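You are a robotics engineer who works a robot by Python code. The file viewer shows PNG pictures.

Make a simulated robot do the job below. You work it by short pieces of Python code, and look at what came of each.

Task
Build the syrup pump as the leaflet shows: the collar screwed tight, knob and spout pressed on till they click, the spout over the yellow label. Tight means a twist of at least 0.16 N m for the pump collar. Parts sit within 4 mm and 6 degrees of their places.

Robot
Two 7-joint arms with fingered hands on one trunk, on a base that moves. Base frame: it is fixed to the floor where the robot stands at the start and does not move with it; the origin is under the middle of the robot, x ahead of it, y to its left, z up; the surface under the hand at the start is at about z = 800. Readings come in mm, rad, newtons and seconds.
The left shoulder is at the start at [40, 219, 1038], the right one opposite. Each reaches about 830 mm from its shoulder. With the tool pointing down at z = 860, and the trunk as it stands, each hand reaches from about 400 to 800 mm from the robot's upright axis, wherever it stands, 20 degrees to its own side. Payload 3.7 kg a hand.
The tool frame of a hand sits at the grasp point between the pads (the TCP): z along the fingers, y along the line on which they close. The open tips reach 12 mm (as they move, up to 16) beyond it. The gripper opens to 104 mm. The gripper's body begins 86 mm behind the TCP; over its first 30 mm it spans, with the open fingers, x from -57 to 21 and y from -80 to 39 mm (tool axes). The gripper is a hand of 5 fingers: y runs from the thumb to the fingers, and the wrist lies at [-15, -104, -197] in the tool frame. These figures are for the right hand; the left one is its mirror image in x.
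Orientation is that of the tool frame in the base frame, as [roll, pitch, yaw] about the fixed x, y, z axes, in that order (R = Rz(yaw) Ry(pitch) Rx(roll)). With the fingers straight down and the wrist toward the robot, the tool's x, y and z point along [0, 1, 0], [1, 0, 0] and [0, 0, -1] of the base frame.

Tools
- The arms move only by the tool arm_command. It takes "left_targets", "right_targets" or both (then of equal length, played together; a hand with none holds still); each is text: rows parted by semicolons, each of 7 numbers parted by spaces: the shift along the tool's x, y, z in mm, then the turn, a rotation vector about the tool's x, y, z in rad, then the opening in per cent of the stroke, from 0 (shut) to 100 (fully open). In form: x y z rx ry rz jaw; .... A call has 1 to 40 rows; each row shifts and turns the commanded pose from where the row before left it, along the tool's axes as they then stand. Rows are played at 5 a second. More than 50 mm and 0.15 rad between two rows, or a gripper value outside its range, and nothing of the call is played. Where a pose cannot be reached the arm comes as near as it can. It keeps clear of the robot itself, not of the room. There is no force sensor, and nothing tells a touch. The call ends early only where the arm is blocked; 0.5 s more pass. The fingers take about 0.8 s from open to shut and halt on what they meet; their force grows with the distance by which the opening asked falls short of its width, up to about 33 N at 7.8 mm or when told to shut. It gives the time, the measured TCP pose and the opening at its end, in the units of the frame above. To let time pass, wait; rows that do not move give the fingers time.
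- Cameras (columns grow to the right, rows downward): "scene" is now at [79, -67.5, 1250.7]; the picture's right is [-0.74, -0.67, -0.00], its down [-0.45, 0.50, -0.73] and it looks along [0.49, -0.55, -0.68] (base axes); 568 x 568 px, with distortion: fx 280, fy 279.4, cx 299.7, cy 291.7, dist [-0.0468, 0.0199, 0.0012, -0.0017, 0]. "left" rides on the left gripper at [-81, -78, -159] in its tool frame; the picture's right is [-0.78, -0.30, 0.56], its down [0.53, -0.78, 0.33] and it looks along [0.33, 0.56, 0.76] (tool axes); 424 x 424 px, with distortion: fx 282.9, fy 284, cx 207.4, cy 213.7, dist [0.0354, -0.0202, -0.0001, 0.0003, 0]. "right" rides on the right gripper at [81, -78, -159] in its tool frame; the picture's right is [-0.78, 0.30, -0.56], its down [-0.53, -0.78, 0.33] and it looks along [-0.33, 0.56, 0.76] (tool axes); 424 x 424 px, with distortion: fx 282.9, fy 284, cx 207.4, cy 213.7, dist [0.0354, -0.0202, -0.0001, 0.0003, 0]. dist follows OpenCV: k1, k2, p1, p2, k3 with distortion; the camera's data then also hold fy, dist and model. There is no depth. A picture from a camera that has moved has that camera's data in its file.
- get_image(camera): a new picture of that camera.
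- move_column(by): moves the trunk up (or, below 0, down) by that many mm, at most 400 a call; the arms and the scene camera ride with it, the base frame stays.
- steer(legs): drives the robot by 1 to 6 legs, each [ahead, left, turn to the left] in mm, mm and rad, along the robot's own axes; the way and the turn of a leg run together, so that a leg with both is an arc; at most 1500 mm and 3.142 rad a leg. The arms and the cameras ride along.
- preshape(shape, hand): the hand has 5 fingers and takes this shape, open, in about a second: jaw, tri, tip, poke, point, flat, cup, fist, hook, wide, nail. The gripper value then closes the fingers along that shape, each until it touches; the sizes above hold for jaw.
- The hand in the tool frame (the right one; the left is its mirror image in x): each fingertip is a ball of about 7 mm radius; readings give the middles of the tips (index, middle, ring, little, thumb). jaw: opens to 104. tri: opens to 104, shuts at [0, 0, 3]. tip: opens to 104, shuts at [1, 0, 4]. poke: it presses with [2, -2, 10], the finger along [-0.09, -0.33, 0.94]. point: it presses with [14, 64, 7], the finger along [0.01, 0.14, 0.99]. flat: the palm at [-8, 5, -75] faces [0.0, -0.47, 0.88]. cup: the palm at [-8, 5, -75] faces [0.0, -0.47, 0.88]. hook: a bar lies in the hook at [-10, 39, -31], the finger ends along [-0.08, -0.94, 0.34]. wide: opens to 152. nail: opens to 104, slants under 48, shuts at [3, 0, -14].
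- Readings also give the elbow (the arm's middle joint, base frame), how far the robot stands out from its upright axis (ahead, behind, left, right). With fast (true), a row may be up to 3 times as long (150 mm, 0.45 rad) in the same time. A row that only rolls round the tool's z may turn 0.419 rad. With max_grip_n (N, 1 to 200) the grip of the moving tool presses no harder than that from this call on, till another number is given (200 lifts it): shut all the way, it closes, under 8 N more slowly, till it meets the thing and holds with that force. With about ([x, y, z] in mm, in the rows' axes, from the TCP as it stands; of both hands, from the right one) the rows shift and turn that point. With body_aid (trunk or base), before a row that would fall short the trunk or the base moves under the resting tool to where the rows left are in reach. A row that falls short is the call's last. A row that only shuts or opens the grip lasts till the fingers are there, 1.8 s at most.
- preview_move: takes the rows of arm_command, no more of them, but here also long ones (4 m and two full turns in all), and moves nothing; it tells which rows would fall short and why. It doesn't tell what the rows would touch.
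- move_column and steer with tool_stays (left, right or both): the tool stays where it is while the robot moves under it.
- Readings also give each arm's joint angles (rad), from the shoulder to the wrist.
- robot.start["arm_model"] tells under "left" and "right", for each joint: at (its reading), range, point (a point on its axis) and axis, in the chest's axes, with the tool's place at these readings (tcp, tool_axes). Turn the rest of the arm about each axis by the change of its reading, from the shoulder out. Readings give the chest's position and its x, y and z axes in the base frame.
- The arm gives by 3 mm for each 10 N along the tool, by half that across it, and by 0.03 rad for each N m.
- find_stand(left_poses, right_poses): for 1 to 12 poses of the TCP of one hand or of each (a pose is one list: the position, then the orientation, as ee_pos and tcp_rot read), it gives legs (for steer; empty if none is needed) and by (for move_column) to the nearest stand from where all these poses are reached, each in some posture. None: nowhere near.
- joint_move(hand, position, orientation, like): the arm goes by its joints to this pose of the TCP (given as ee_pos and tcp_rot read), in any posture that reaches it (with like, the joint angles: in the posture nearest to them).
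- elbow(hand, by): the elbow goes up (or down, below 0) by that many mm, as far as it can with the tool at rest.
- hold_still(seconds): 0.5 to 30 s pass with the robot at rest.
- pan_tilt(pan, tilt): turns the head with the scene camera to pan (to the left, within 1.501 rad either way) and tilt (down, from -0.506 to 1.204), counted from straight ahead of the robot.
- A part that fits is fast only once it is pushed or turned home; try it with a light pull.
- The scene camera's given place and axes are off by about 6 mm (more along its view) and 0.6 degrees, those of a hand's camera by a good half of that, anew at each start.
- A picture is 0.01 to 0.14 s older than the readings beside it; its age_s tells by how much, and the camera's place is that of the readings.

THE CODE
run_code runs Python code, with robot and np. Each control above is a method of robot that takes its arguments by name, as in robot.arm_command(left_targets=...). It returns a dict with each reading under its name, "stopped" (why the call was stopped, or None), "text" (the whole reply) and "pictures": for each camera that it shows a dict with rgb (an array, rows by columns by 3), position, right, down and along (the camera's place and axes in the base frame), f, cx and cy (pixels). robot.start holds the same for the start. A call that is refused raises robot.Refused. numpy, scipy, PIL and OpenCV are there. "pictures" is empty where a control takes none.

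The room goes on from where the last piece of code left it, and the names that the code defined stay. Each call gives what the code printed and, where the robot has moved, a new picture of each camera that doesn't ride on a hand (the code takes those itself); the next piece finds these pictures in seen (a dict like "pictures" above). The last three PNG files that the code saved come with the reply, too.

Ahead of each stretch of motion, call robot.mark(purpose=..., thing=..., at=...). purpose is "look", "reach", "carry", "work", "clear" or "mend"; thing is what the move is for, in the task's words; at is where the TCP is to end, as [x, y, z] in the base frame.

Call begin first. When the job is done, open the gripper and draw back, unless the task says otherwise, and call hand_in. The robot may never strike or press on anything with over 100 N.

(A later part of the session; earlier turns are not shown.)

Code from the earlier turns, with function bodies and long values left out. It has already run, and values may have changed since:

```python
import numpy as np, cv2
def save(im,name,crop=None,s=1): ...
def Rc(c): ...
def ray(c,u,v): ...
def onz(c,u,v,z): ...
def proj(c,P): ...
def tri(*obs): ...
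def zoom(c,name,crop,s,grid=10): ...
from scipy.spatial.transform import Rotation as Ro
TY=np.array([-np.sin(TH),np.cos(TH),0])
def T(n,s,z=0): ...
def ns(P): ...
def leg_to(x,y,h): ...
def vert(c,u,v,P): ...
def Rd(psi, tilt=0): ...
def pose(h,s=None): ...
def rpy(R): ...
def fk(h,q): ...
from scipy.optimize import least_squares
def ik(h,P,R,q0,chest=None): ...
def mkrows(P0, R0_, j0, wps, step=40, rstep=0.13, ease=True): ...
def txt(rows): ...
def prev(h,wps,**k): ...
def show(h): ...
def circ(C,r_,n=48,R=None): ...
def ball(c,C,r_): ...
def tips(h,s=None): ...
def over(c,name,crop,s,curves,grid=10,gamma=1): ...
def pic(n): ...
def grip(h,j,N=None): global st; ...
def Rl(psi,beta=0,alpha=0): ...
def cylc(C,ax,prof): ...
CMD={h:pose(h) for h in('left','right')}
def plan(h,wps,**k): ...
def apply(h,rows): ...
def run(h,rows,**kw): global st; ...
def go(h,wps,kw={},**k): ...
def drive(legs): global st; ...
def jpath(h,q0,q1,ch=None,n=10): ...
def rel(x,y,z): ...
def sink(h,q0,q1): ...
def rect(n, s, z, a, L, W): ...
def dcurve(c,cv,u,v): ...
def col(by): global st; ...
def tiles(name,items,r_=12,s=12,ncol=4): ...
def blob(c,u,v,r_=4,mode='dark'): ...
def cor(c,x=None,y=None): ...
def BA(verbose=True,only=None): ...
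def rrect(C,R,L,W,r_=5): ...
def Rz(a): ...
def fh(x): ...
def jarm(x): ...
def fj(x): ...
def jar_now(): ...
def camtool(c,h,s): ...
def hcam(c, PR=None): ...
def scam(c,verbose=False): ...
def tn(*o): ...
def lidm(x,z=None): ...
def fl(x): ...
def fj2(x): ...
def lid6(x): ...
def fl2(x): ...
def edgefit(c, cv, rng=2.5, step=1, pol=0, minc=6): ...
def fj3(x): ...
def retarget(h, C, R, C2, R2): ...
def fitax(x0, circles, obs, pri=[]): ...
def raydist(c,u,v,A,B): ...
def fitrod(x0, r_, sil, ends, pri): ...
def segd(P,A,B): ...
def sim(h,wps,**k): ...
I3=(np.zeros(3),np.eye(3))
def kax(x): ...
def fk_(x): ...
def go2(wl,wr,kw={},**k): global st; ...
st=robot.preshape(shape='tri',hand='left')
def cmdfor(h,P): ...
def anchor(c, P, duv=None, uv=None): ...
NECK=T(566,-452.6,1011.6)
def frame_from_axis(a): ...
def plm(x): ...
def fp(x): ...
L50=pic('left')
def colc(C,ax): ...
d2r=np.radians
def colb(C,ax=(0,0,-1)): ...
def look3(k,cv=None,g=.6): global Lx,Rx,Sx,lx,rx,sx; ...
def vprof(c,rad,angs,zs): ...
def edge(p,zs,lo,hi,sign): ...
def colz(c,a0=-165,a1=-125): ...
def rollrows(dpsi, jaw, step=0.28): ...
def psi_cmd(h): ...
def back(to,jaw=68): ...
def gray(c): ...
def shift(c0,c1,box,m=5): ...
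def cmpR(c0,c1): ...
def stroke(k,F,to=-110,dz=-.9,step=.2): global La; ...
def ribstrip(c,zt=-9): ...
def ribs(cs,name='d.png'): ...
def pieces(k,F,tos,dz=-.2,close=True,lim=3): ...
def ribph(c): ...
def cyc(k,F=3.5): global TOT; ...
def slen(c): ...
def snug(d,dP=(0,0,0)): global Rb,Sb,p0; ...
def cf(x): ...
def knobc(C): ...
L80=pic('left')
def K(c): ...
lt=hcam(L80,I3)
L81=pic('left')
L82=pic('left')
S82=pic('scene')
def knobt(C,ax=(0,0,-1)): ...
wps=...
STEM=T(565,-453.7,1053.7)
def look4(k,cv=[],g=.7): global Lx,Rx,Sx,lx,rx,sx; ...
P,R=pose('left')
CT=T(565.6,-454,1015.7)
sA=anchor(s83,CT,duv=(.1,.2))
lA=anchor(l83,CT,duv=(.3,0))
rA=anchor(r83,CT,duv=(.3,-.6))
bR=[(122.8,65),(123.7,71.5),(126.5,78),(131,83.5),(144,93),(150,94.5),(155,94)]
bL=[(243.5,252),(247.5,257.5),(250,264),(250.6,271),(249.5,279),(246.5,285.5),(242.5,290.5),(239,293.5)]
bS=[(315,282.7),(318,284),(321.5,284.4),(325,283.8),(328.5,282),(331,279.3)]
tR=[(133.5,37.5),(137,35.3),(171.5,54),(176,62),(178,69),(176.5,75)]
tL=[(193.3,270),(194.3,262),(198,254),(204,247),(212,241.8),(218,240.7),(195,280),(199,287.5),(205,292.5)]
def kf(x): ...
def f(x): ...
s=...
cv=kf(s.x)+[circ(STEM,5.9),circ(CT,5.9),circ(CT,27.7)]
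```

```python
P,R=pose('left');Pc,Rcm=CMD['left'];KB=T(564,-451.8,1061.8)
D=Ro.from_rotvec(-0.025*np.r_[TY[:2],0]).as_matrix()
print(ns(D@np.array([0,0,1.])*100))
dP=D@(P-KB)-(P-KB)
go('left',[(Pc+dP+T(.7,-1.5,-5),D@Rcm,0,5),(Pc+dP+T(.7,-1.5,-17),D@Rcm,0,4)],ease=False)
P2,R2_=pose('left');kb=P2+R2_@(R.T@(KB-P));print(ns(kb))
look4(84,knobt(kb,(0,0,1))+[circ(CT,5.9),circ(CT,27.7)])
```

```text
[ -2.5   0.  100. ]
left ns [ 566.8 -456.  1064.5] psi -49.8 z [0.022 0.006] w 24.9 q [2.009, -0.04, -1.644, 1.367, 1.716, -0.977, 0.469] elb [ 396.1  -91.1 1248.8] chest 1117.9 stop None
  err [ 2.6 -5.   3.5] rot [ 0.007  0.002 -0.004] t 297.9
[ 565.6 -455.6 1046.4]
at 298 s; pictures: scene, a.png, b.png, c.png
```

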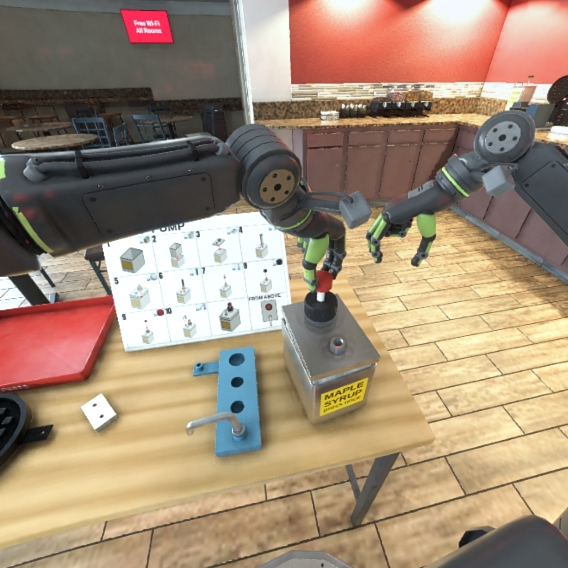

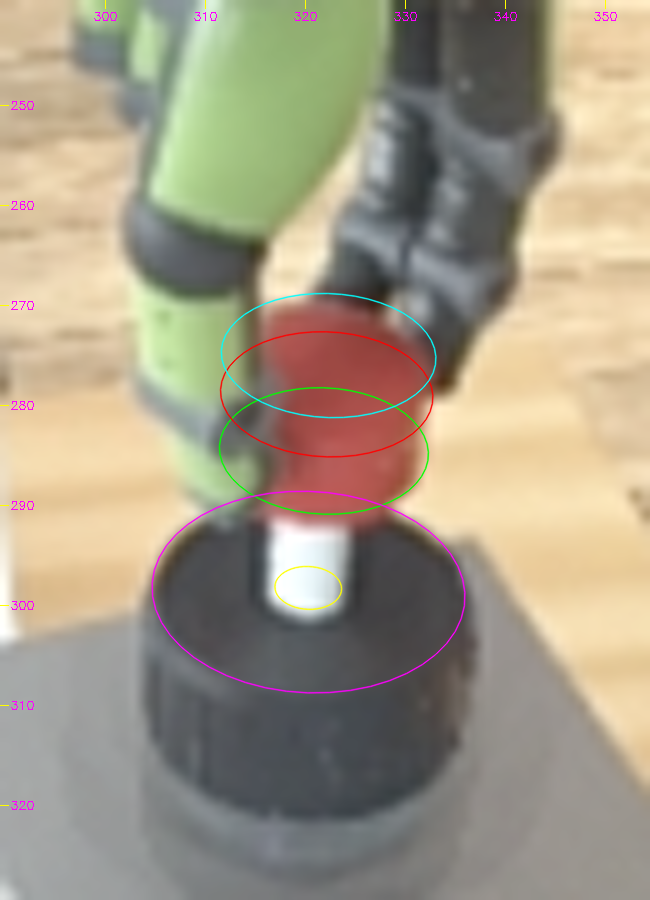

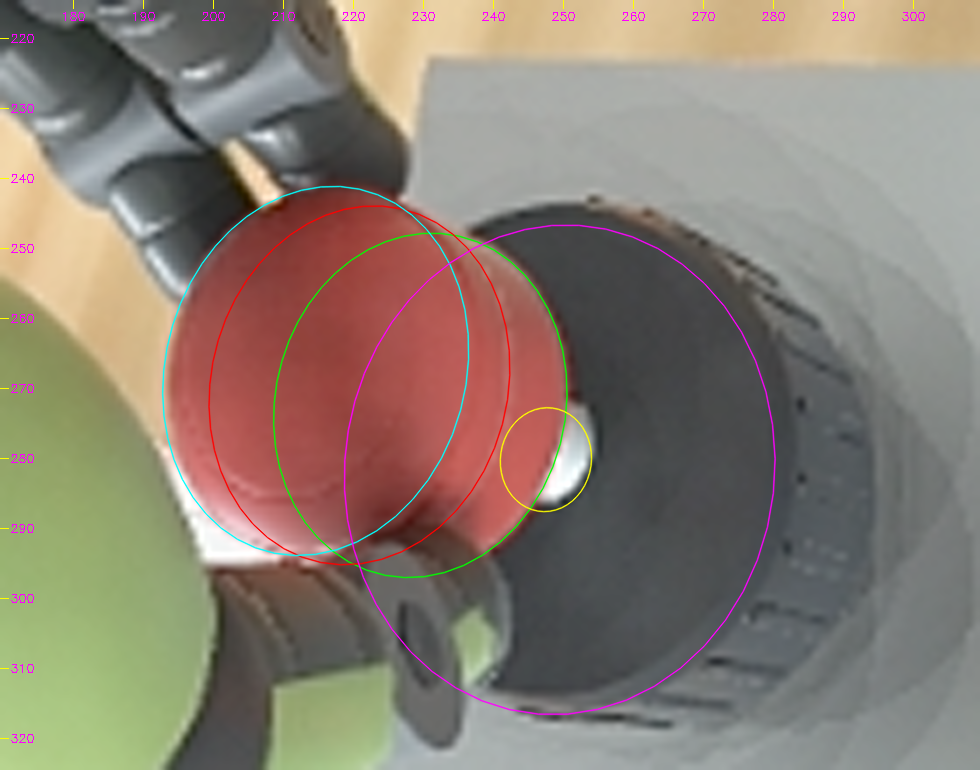

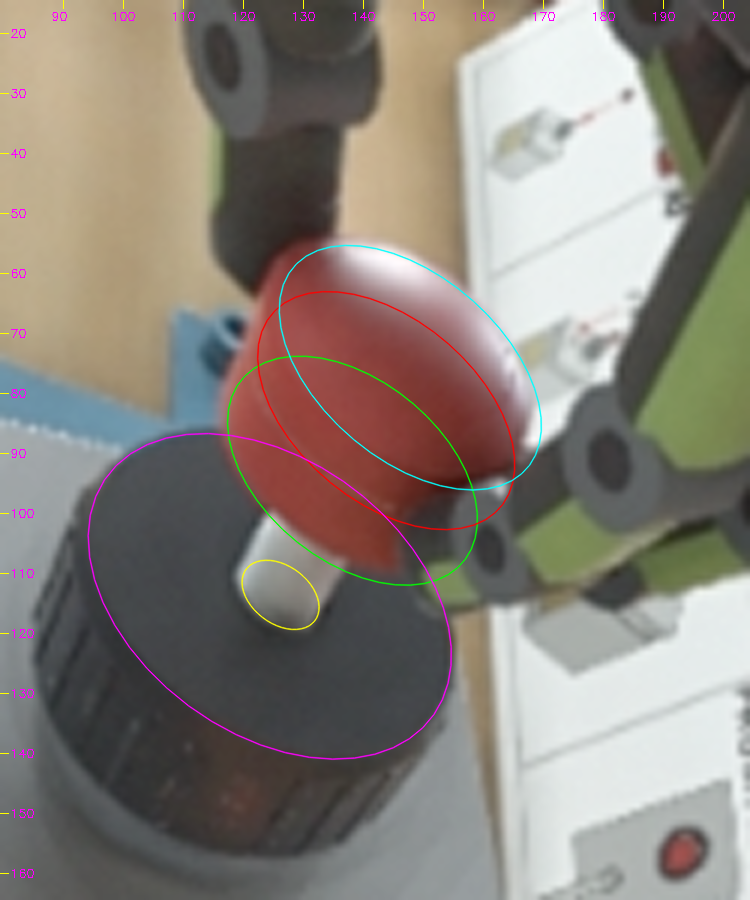

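```python
robot.mark(purpose='work',thing='knob',at=[float(v) for v in T(565,-454,1040)])
go('left',[(CMD['left'][0]+T(0,0,-16),None,0,4)],kw=dict(max_grip_n=13),ease=False)
P2,R2_=pose('left');kb=P2+R2_@(R.T@(KB-P));print(ns(kb),st['left_fingertips'])
look4(85,knobt(kb,(0,0,1))+[circ(CT,5.9),circ(CT,27.7)])
```

```text
left ns [ 566.8 -455.1 1056.5] psi -50.0 z [ 0.032 -0.007] w 26.6 q [1.955, -0.033, -1.606, 1.382, 1.641, -0.997, 0.49] elb [ 400.5  -89.  1238.3] chest 1119.0 stop None
  err [ 2.6 -4.1 11.5] rot [-0.01   0.001 -0.001] t 299.1
[ 565.8 -455.  1038.4] [[-9.1, 18.2, 4.1], [9.4, 17.6, 4.5], [25.2, -5.0, -64.8], [37.2, -6.3, -70.7], [-0.1, -24.9, 3.3]]
at 299 s; pictures: scene, a.png, b.png, c.png
```

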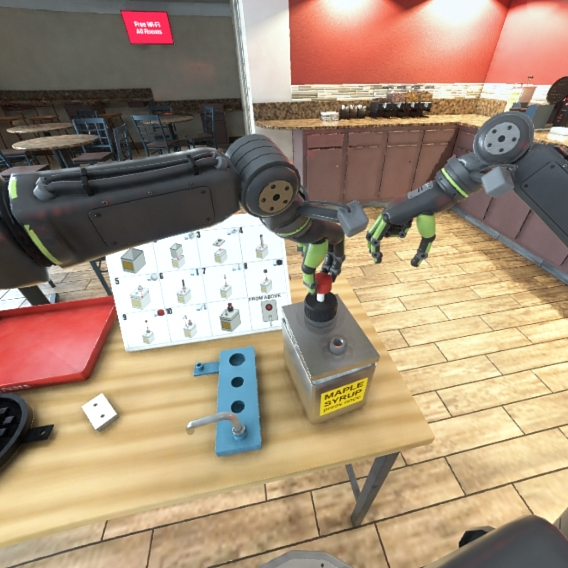

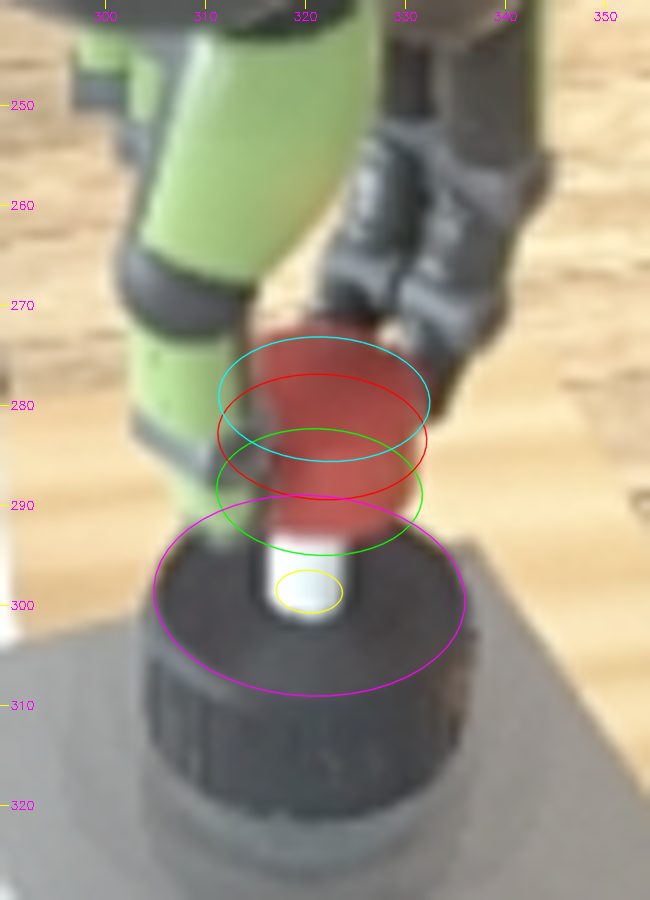

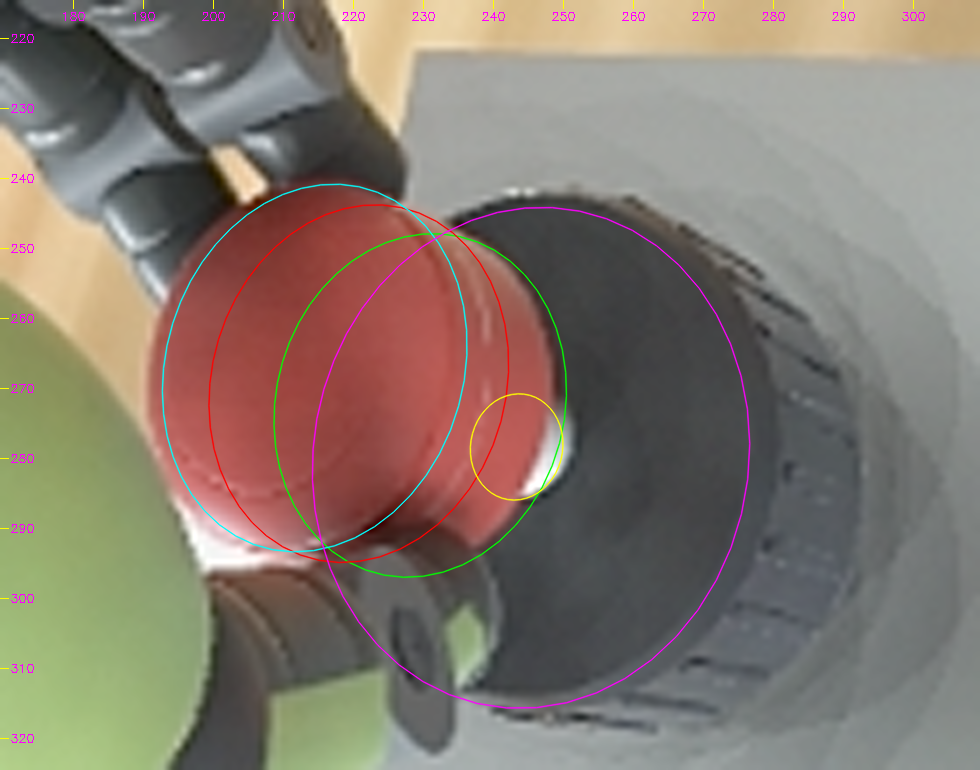

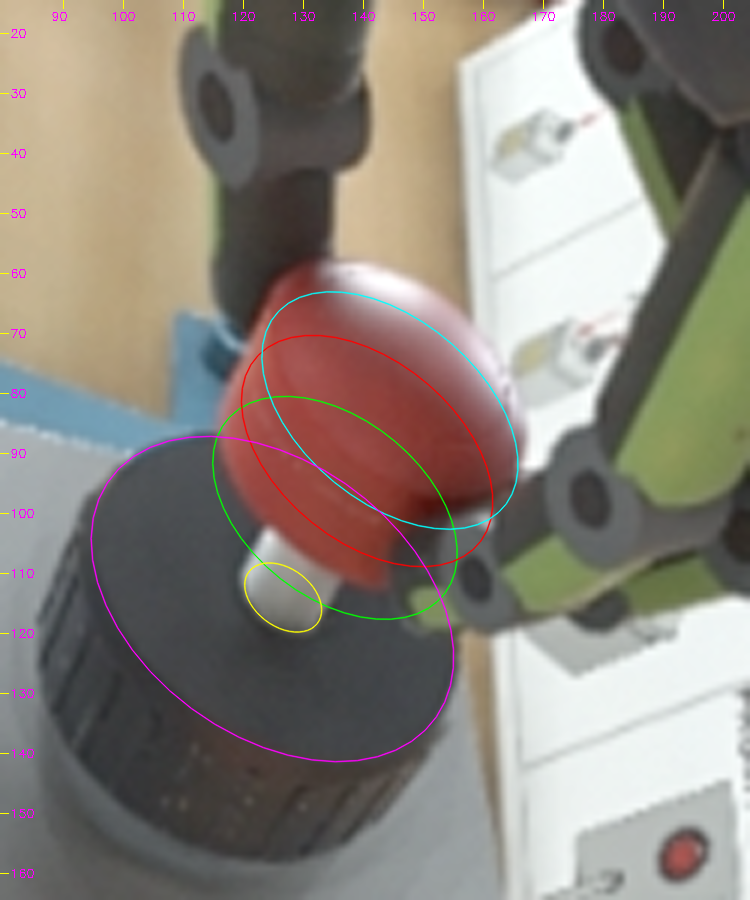

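```python
over(r85,'a.png',(108,50,175,125),12,[],10,.8)
over(s85,'b.png',(300,262,342,308),18,[],10,.8)
over(l85,'c.png',(185,232,290,305),9,[],10,.8)
```

```text
at 299 s; pictures: a.png, b.png, c.png
```

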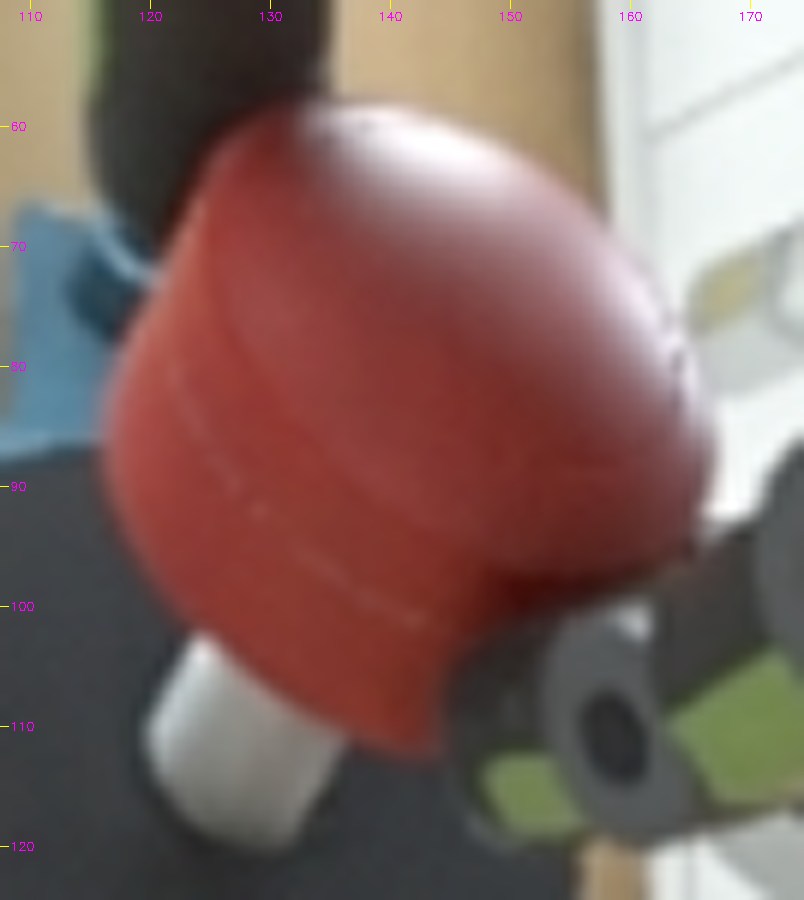

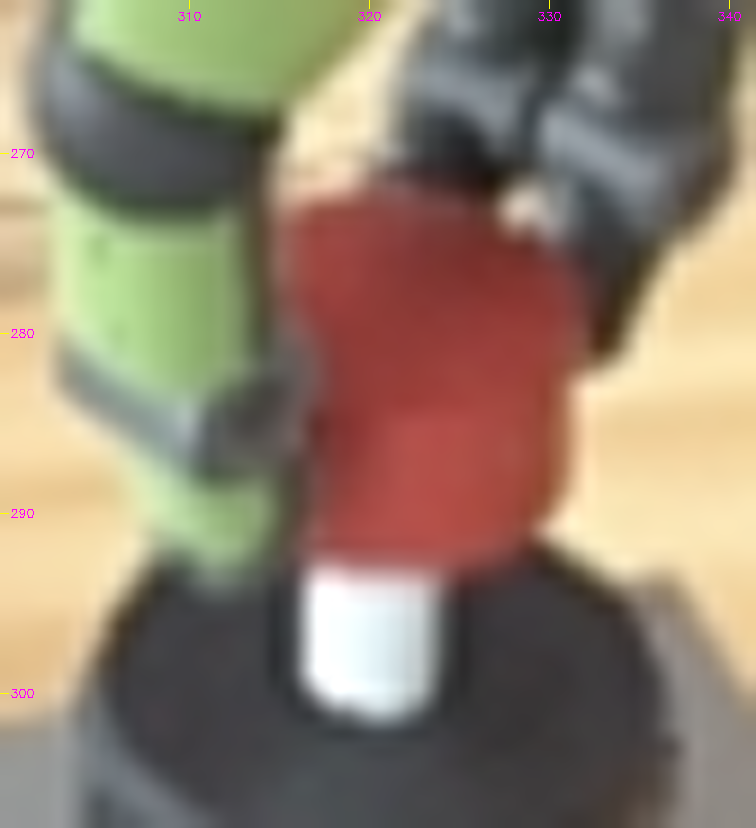

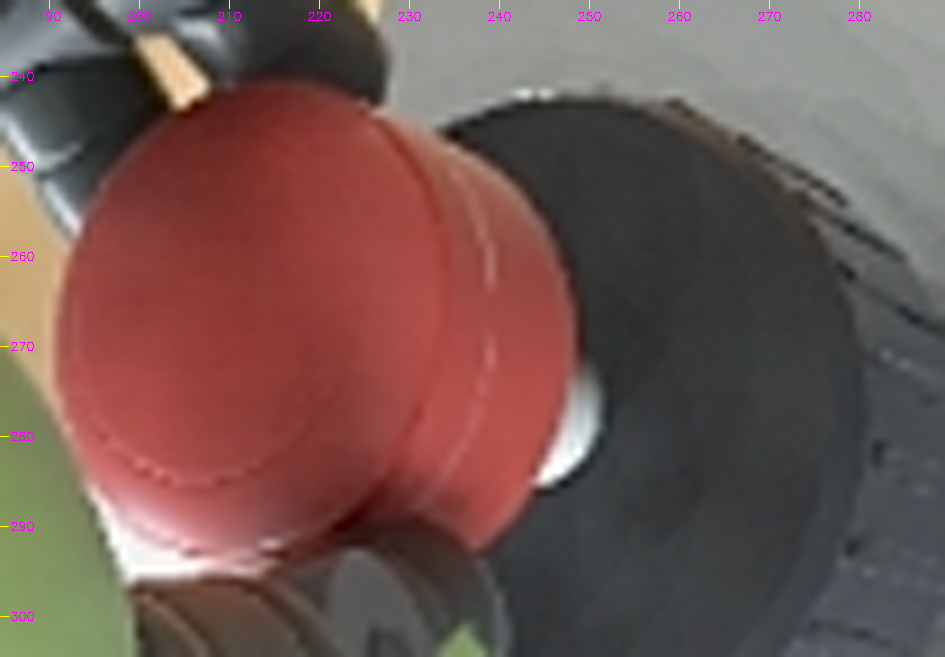

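```python
def fitcol(cams,pts):
    # shift of the collar's top circle in each picture
    out=[]
    for c,ps in zip(cams,pts):
        cv=circ(CT,27.72)
        s=least_squares(lambda d:[dcurve(c,cv,p[0]-d[0],p[1]-d[1]) for p in ps],[0.01,0.01],diff_step=None,loss='soft_l1',f_scale=.6);print(s.x.round(2),s.fun.std().round(2));out.append(anchor(c,CT,duv=s.x))
    return out
shR=shift(R78,R85,(88,120,125,160))[0];print('collar shift R',shR)
rB=anchor(r85,CT,uv=proj(r78,CT)[0]+shR)
shS=shift(S78,S85,(302,302,338,326))[0];sB=anchor(s85,CT,uv=proj(s78,CT)[0]+shS)
lB,=fitcol([l85],[[(235,245.7),(241,243.2),(249,242.1),(257,243),(263,246),(270,252.5),(275,262),(276.7,275),(275.5,287),(271,298),(262,309),(252,313.3),(243,313.5)]])
bR=[(116.1,86),(116.7,91),(119,96.5),(123,101.5),(129,106.7),(136,110.8),(143,112.6)]
bL=[(240.5,250.7),(244.5,256),(247.5,262.5),(248.6,270),(247.3,278),(243.5,286),(238,292.3)]
bS=[(316.5,293),(320,293.8),(324,293.7),(327.5,292.5),(330,290)]
tR=[(128,60.3),(132,57.9),(137,57.9),(165.3,79),(167.2,87),(165.5,94)]
tL=[(190.7,270),(192,262),(196,253),(202,246),(210,241.2),(217,240.4),(192.5,280),(197,288),(204,292.5)]
def f(x):
    a,b=kf(x);return np.r_[[dcurve(c,a,*p) for c,ps in((rB,bR),(lB,bL),(sB,bS)) for p in ps],[dcurve(c,b,*p) for c,ps in((rB,tR),(lB,tL)) for p in ps],(x[5]-17.9)*3,(x[6]-19.5)]
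s=least_squares(f,[565,-453,1043,0.001,0.001,17.8,20],loss='soft_l1',f_scale=.6,diff_step=1e-4,x_scale=[1,1,1,.02,.02,1,1]);print(s.x.round(3),s.fun.std())
cv=kf(s.x)+[circ(CT,5.9),circ(CT,27.7)]
over(sB,'a.png',(290,255,355,330),10,cv,10,.7);over(lB,'b.png',(170,215,310,325),7,cv,10,.7);over(rB,'c.png',(80,45,185,165),7,cv,10,.7)
```

```text
collar shift R [0.6  0.61]
[ 1.06 -2.04] 0.52
[ 565.556 -453.059 1041.918    0.001   -0.008   17.835   19.31 ] 0.2560538418634441
at 299 s; pictures: a.png, b.png, c.png
```

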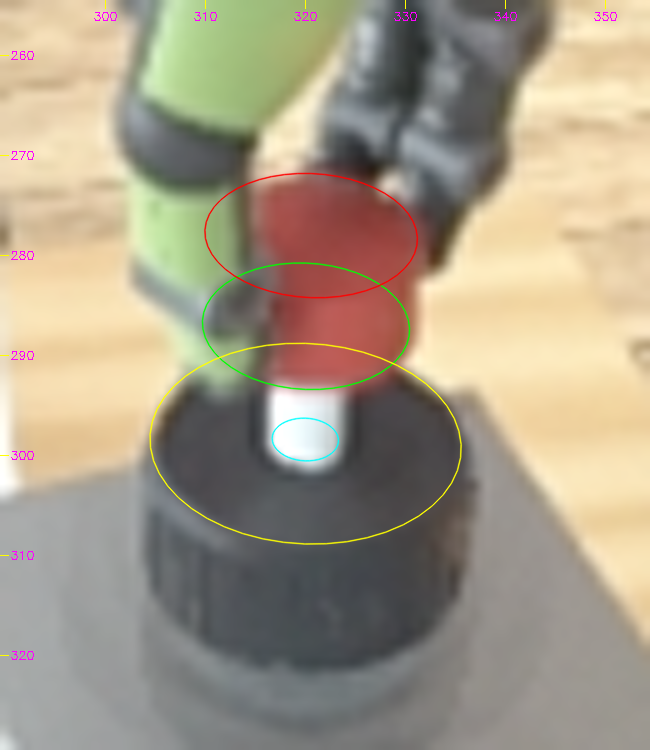

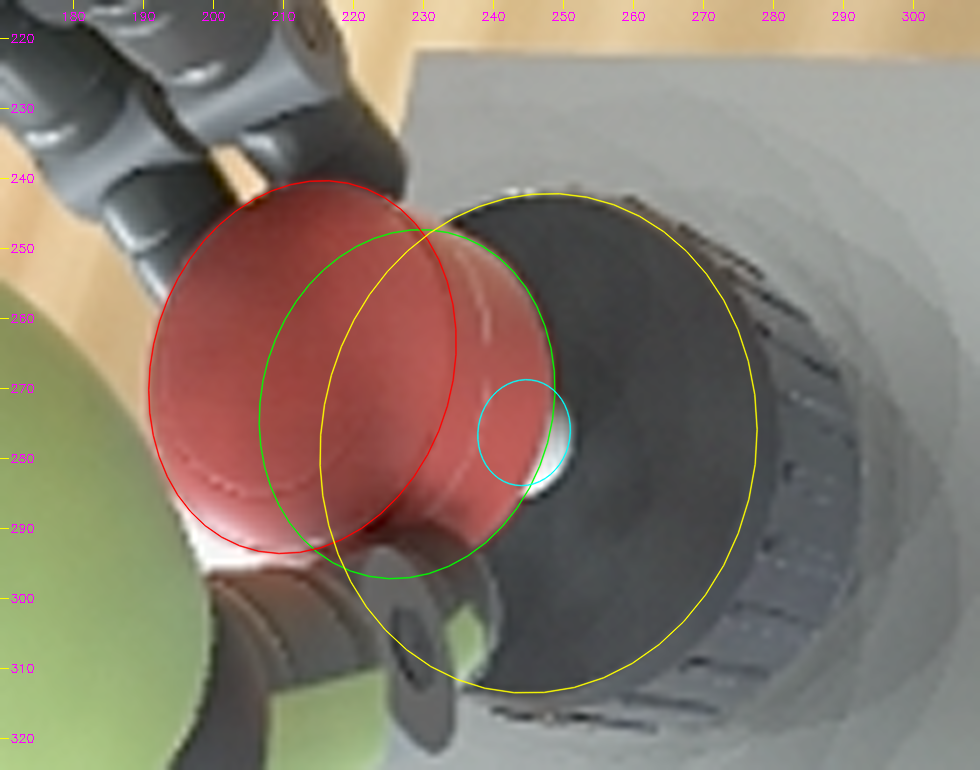

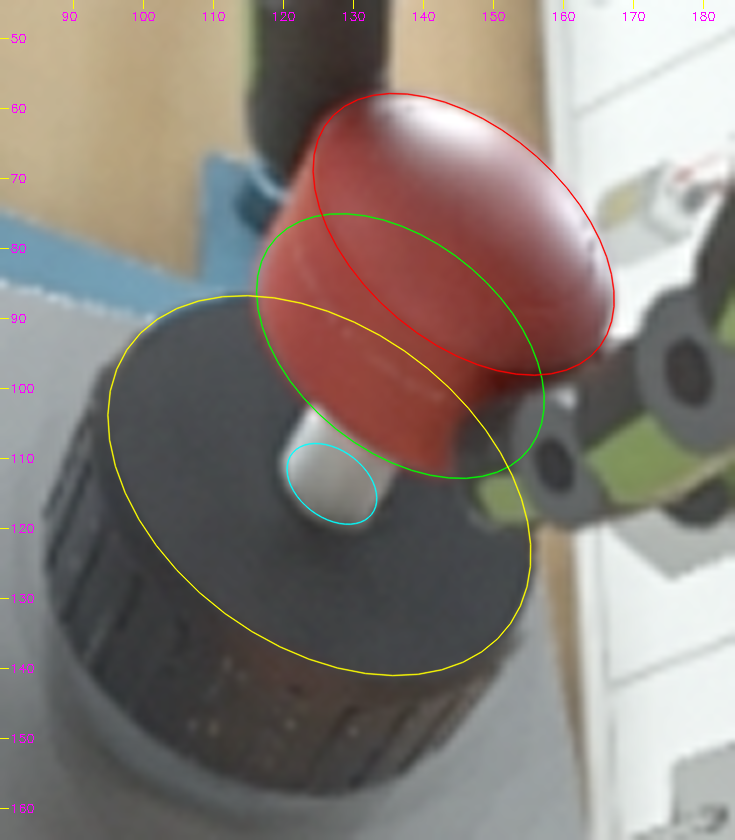

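```python
go('left',[(CMD['left'][0]+T(0,.5,8),None,0,4)],ease=False)
Ra=pic('right')
go('left',[(CMD['left'][0]+T(0,0,6.5),None,0,2.2)],kw=dict(max_grip_n=2.5),ease=False)
P2,R2_=pose('left');print(st['left_fingertips'])
look4(86,knobt(T(565.5,-453.1,1041.9),(0,0,1))+[circ(CT,5.9),circ(CT,27.7)])
for c in (Ra,Rx): print('knob',shift(R85,c,(114,84,138,108),8)[0],'collar',shift(R85,c,(88,120,125,160))[0],'socket',shift(R85,c,(5,102,44,146))[0],'leaflet',shift(R85,c,(172,150,205,175))[0])
```

```text
left ns [ 566.2 -455.5 1057.2] psi -49.9 z [0.024 0.002] w 25.8 q [1.958, -0.035, -1.6, 1.379, 1.648, -1.009, 0.485] elb [ 401.8  -87.9 1239.7] chest 1117.4 stop None
  err [ 2.  -5.   4.2] rot [ 0.003  0.001 -0.002] t 300.1
left ns [ 566.5 -453.  1062.5] psi -49.9 z [0.023 0.004] w 24.3 q [1.963, -0.033, -1.593, 1.377, 1.653, -1.018, 0.483] elb [ 401.7  -86.3 1242.2] chest 1117.4 stop None
  err [ 2.3 -2.5  3. ] rot [ 0.005  0.001 -0.002] t 301.2
[[-9.1, 19.5, 4.6], [9.0, 18.2, 3.7], [25.1, -5.4, -62.4], [35.5, -6.6, -67.6], [0.2, -25.9, 3.0]]
knob [-0.73 -0.9 ] collar [-0.73 -0.61] socket [-1.17 -0.71] leaflet [-0.09 -0.25]
knob [-0.24 -2.87] collar [-0.76 -0.58] socket [-1.04 -0.6 ] leaflet [-0.14 -0.22]
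at 301 s; pictures: scene, a.png, b.png, c.png
```

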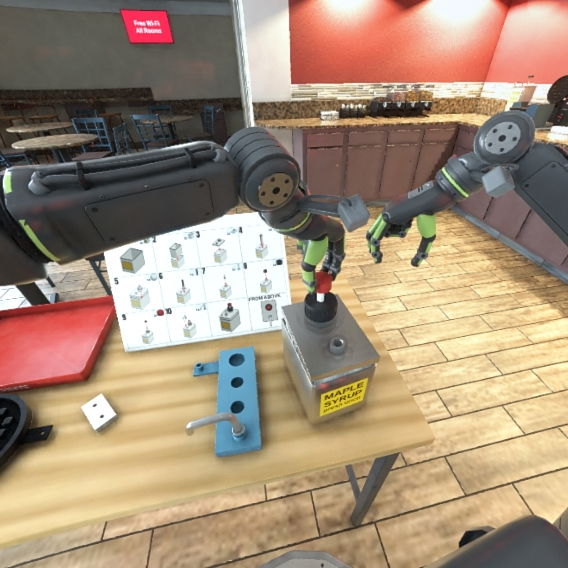

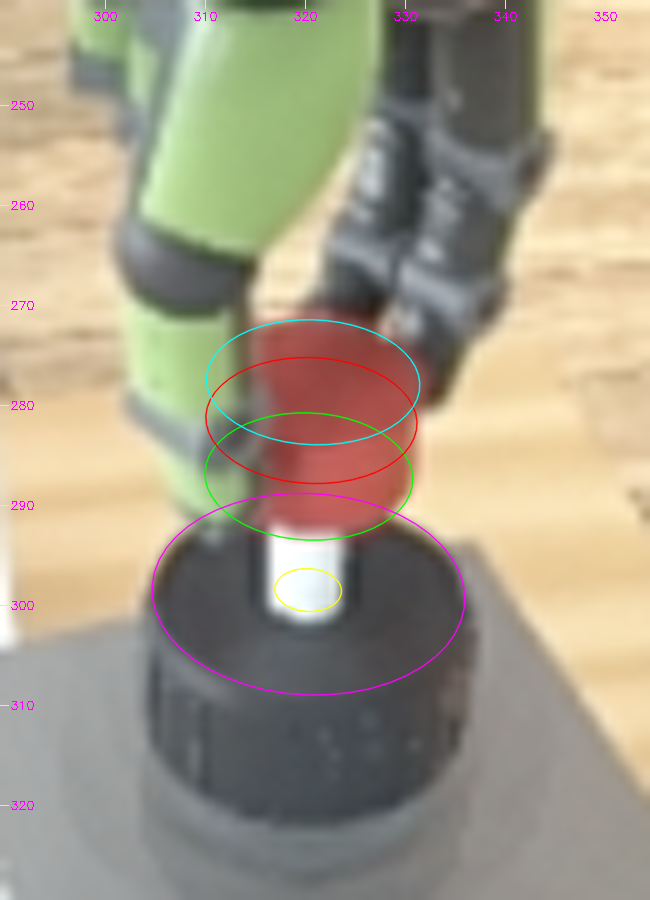

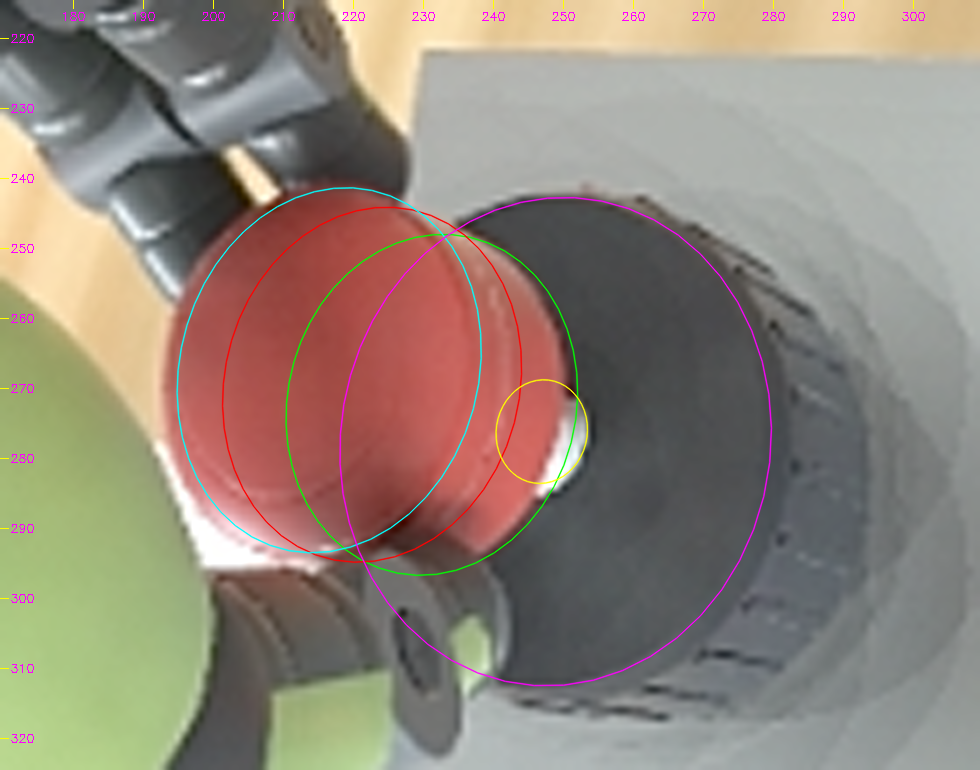

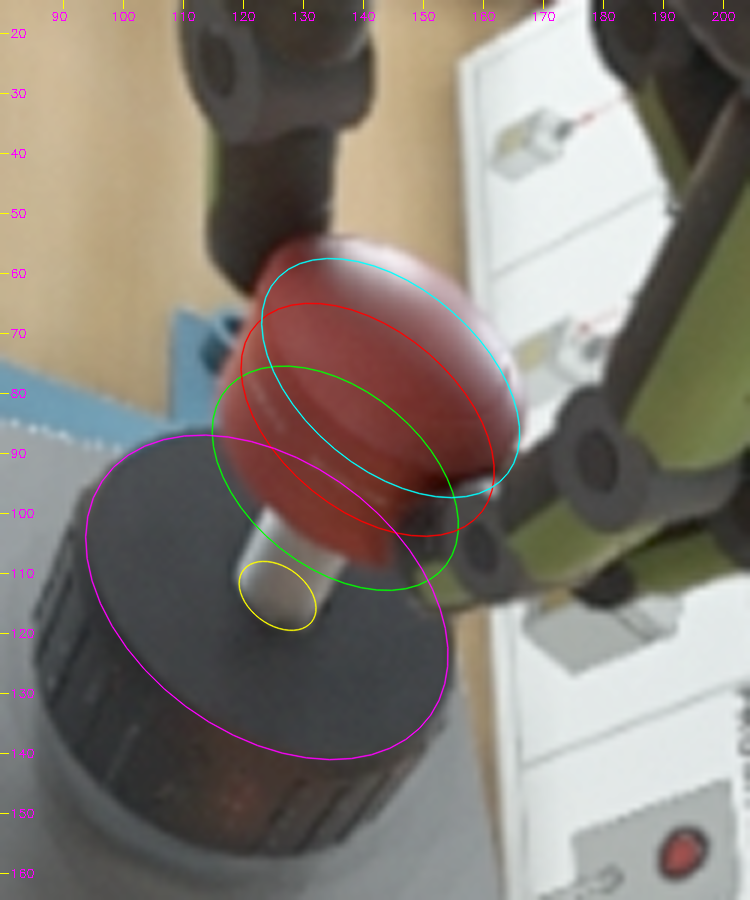

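```python
go('left',[(CMD['left'][0]+T(0,0,6),None,0,2)],ease=False)
print(st['left_fingertips'])
look4(87,knobt(T(565.5,-453.1,1041.9),(0,0,1))+[circ(CT,5.9),circ(CT,27.7)])
for c in (Rx,): print('knob',shift(R85,c,(114,84,138,108),12)[0],'collar',shift(R85,c,(88,120,125,160))[0],'socket',shift(R85,c,(5,102,44,146))[0],'leaflet',shift(R85,c,(172,150,205,175))[0])
```

```text
left ns [ 566.4 -452.6 1068.9] psi -49.8 z [0.023 0.004] w 23.9 q [1.97, -0.035, -1.583, 1.367, 1.663, -1.03, 0.473] elb [ 399.9  -87.4 1244.4] chest 1117.4 stop None
  err [ 2.2 -2.1  3.4] rot [ 0.005  0.001 -0.003] t 302.2
[[-9.1, 19.5, 4.6], [9.1, 18.0, 5.0], [25.6, -6.4, -60.7], [35.5, -6.8, -66.3], [0.2, -25.9, 3.0]]
knob [ 2.62 -8.06] collar [-0.85 -0.67] socket [-1.22 -0.76] leaflet [-0.14 -0.3 ]
at 302 s; pictures: scene, a.png, b.png, c.png
```

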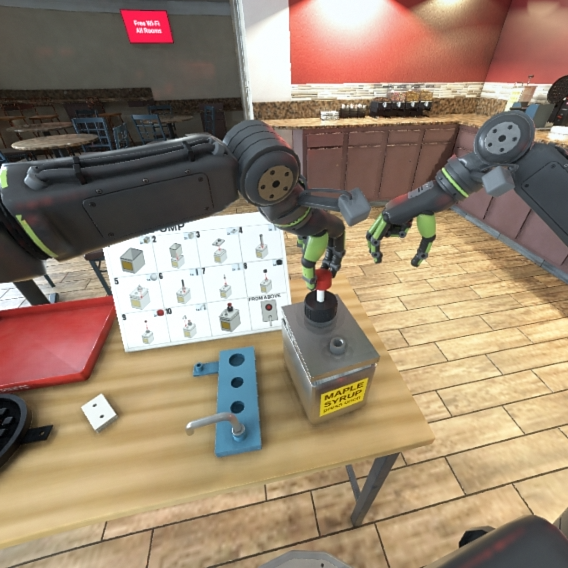

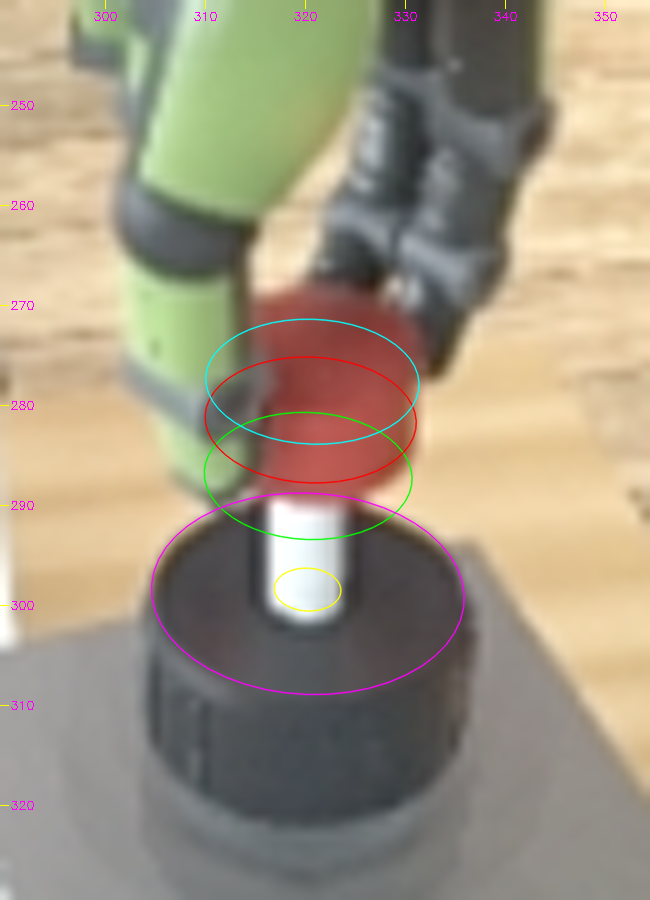

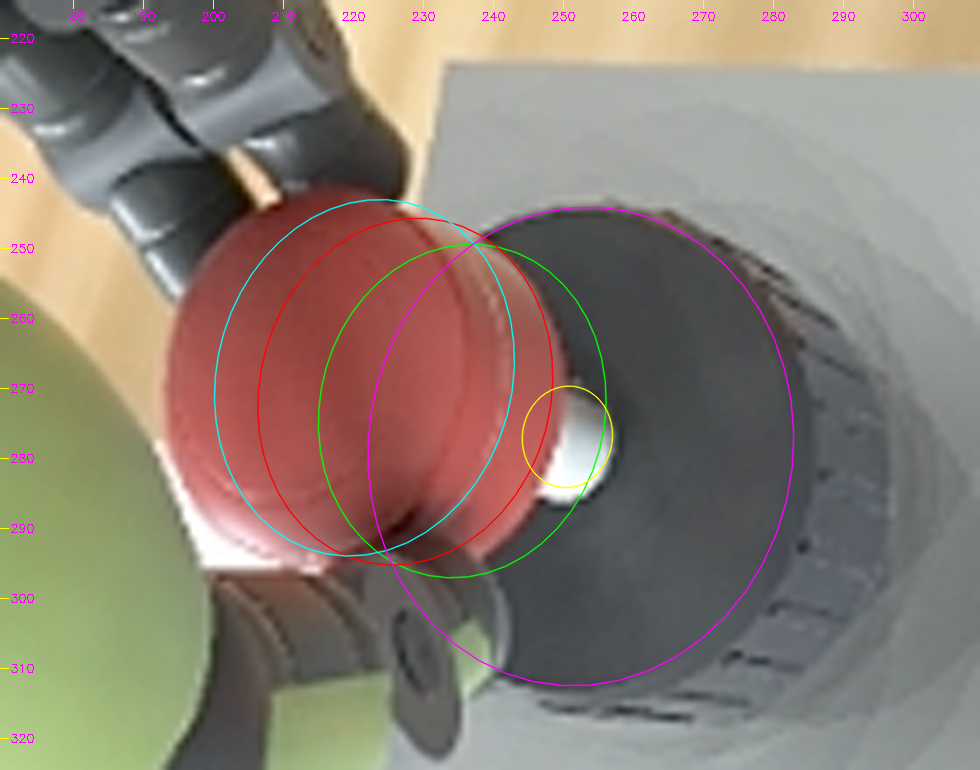

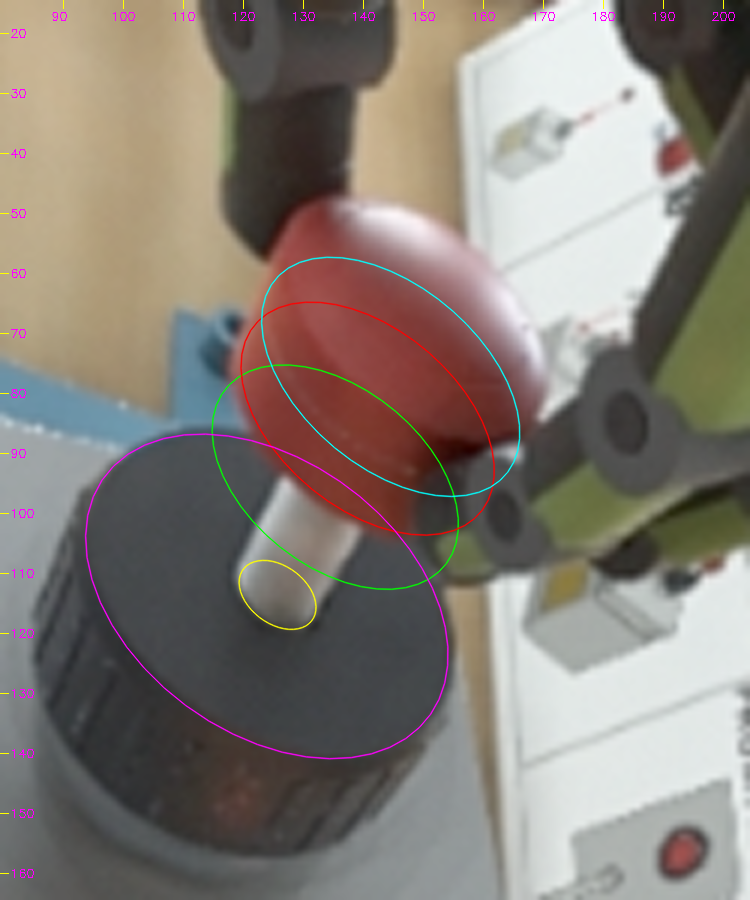

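```python
go('left',[(CMD['left'][0]+T(0,0,15),None,0,3)],ease=False)
print(st['left_fingertips'])
look4(88,[circ(STEM,5.9),circ(CT,5.9),circ(CT,27.7)])
for c in (Rx,): print('collar',shift(R85,c,(88,120,125,160))[0],'socket',shift(R85,c,(5,102,44,146))[0],'leaflet',shift(R85,c,(172,150,205,175))[0])
```

```text
left ns [ 566.5 -452.5 1080.9] psi -49.8 z [0.023 0.004] w 23.7 q [1.984, -0.038, -1.559, 1.342, 1.684, -1.059, 0.452] elb [ 398.5  -88.9 1247.5] chest 1118.6 stop None
  err [ 2.3 -2.   0.4] rot [ 0.005  0.001 -0.003] t 303.6
[[-9.1, 19.5, 4.6], [7.4, 18.1, 4.1], [25.6, -6.4, -60.7], [35.5, -6.8, -66.3], [0.2, -25.9, 3.0]]
collar [-1.09 -2.01] socket [-1.34 -1.12] leaflet [-0.13 -0.2 ]
at 304 s; pictures: scene, a.png, b.png, c.png
```

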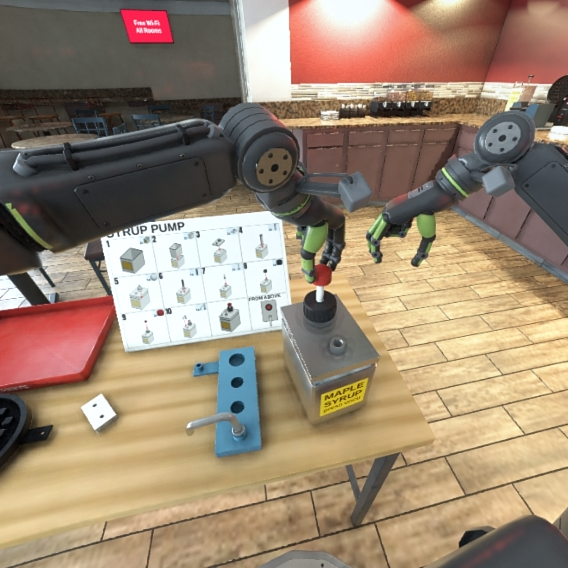

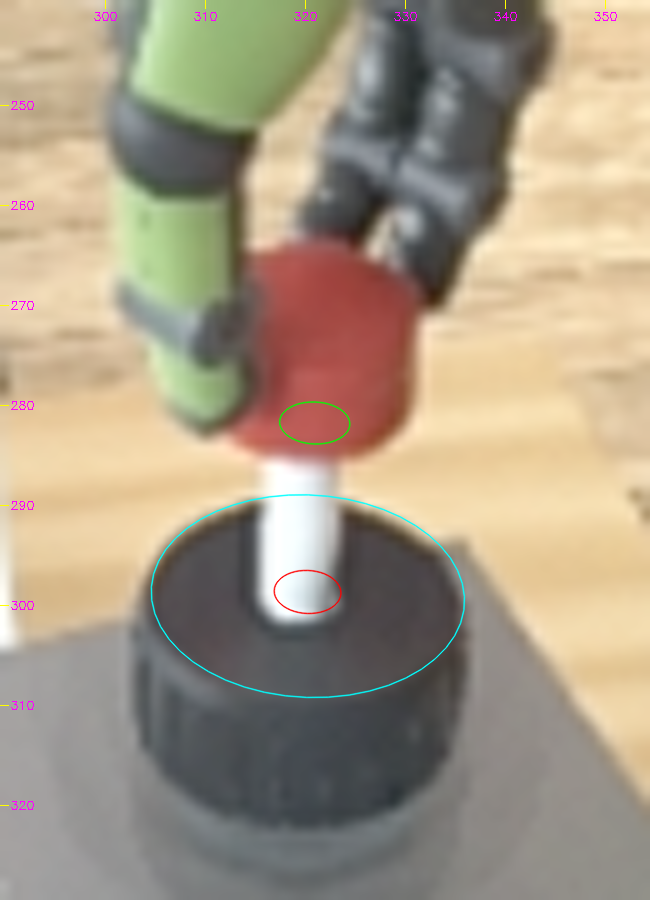

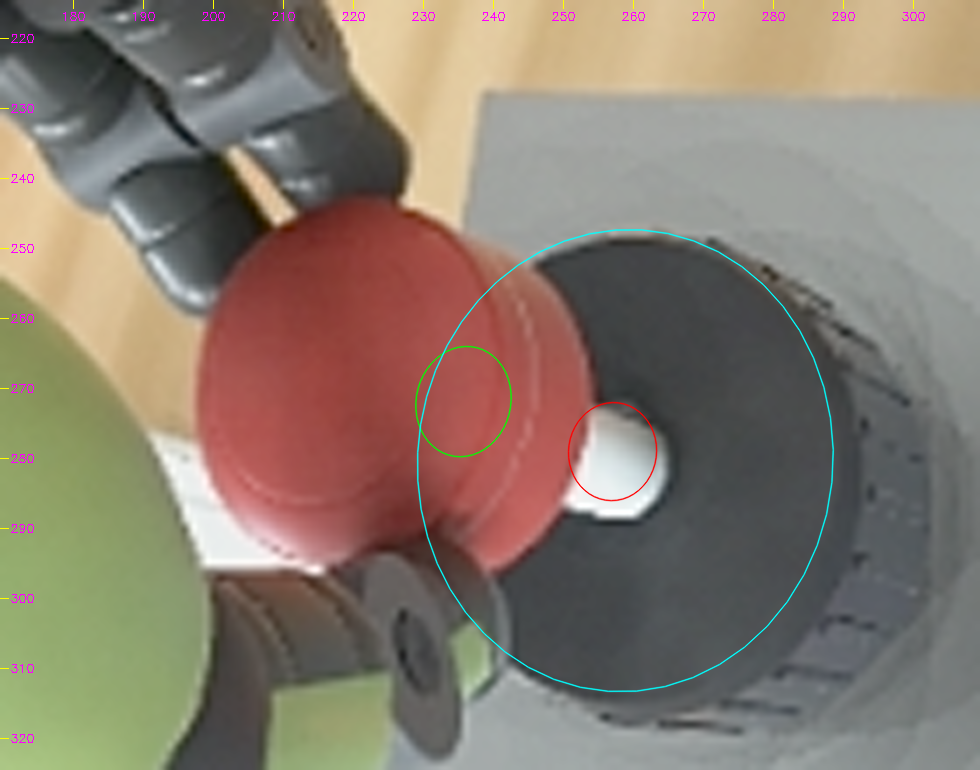

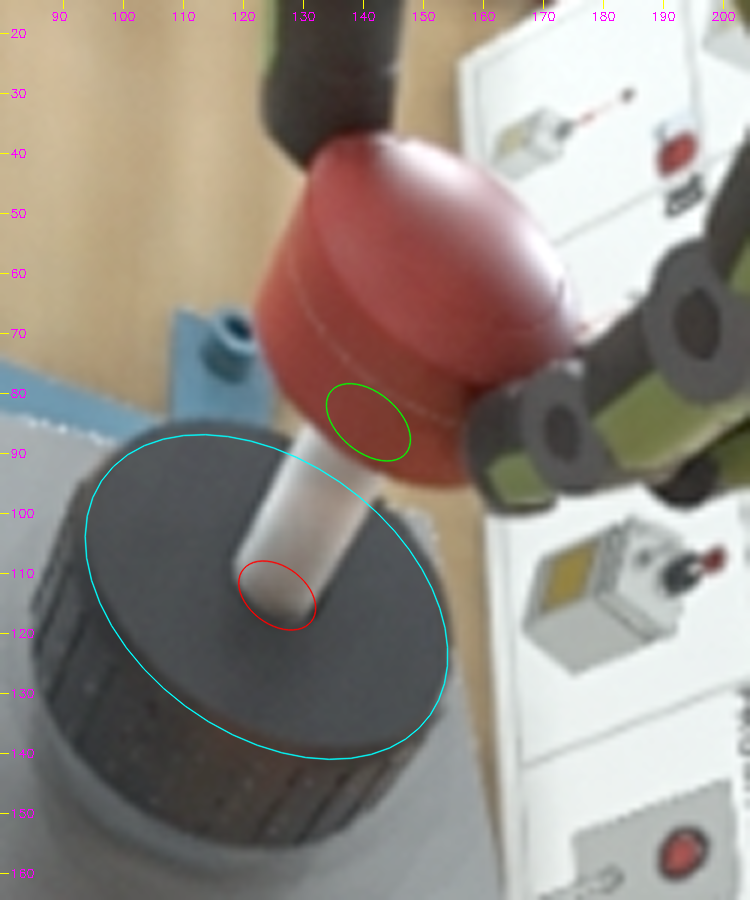

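```python
go('left',[(CMD['left'][0]+T(0,-.8,-22),None,0,5)])
Rq=pic('right');print('knob',shift(R85,Rq,(114,84,138,108),12)[0],'collar',shift(R85,Rq,(88,120,125,160))[0],'socket',shift(R85,Rq,(5,102,44,146))[0])
over(anchor(hcam(Rq),NECK,duv=(-1.2,0)),'c.png',(80,15,205,165),6,knobt(T(565.5,-453.1,1041.9),(0,0,1))+[circ(CT,27.7)],10,.7)
# the spout in the pictures so far
zoom(S88,'a.png',(178,400,262,450),12,10);zoom(L50,'b.png',(240,0,400,130),6,10)
```

```text
left ns [ 566.4 -454.4 1064.2] psi -49.9 z [0.027 0.001] w 24.2 q [1.957, -0.033, -1.581, 1.377, 1.642, -1.028, 0.483] elb [ 401.7  -85.7 1240.6] chest 1118.7 stop None
  err [ 2.2 -3.1  5.7] rot [-0.     0.002 -0.003] t 305.3
knob [-2.3 -0.7] collar [-1.33 -1.52] socket [-1.74 -0.92]
at 305 s; pictures: scene, c.png, a.png, b.png
```

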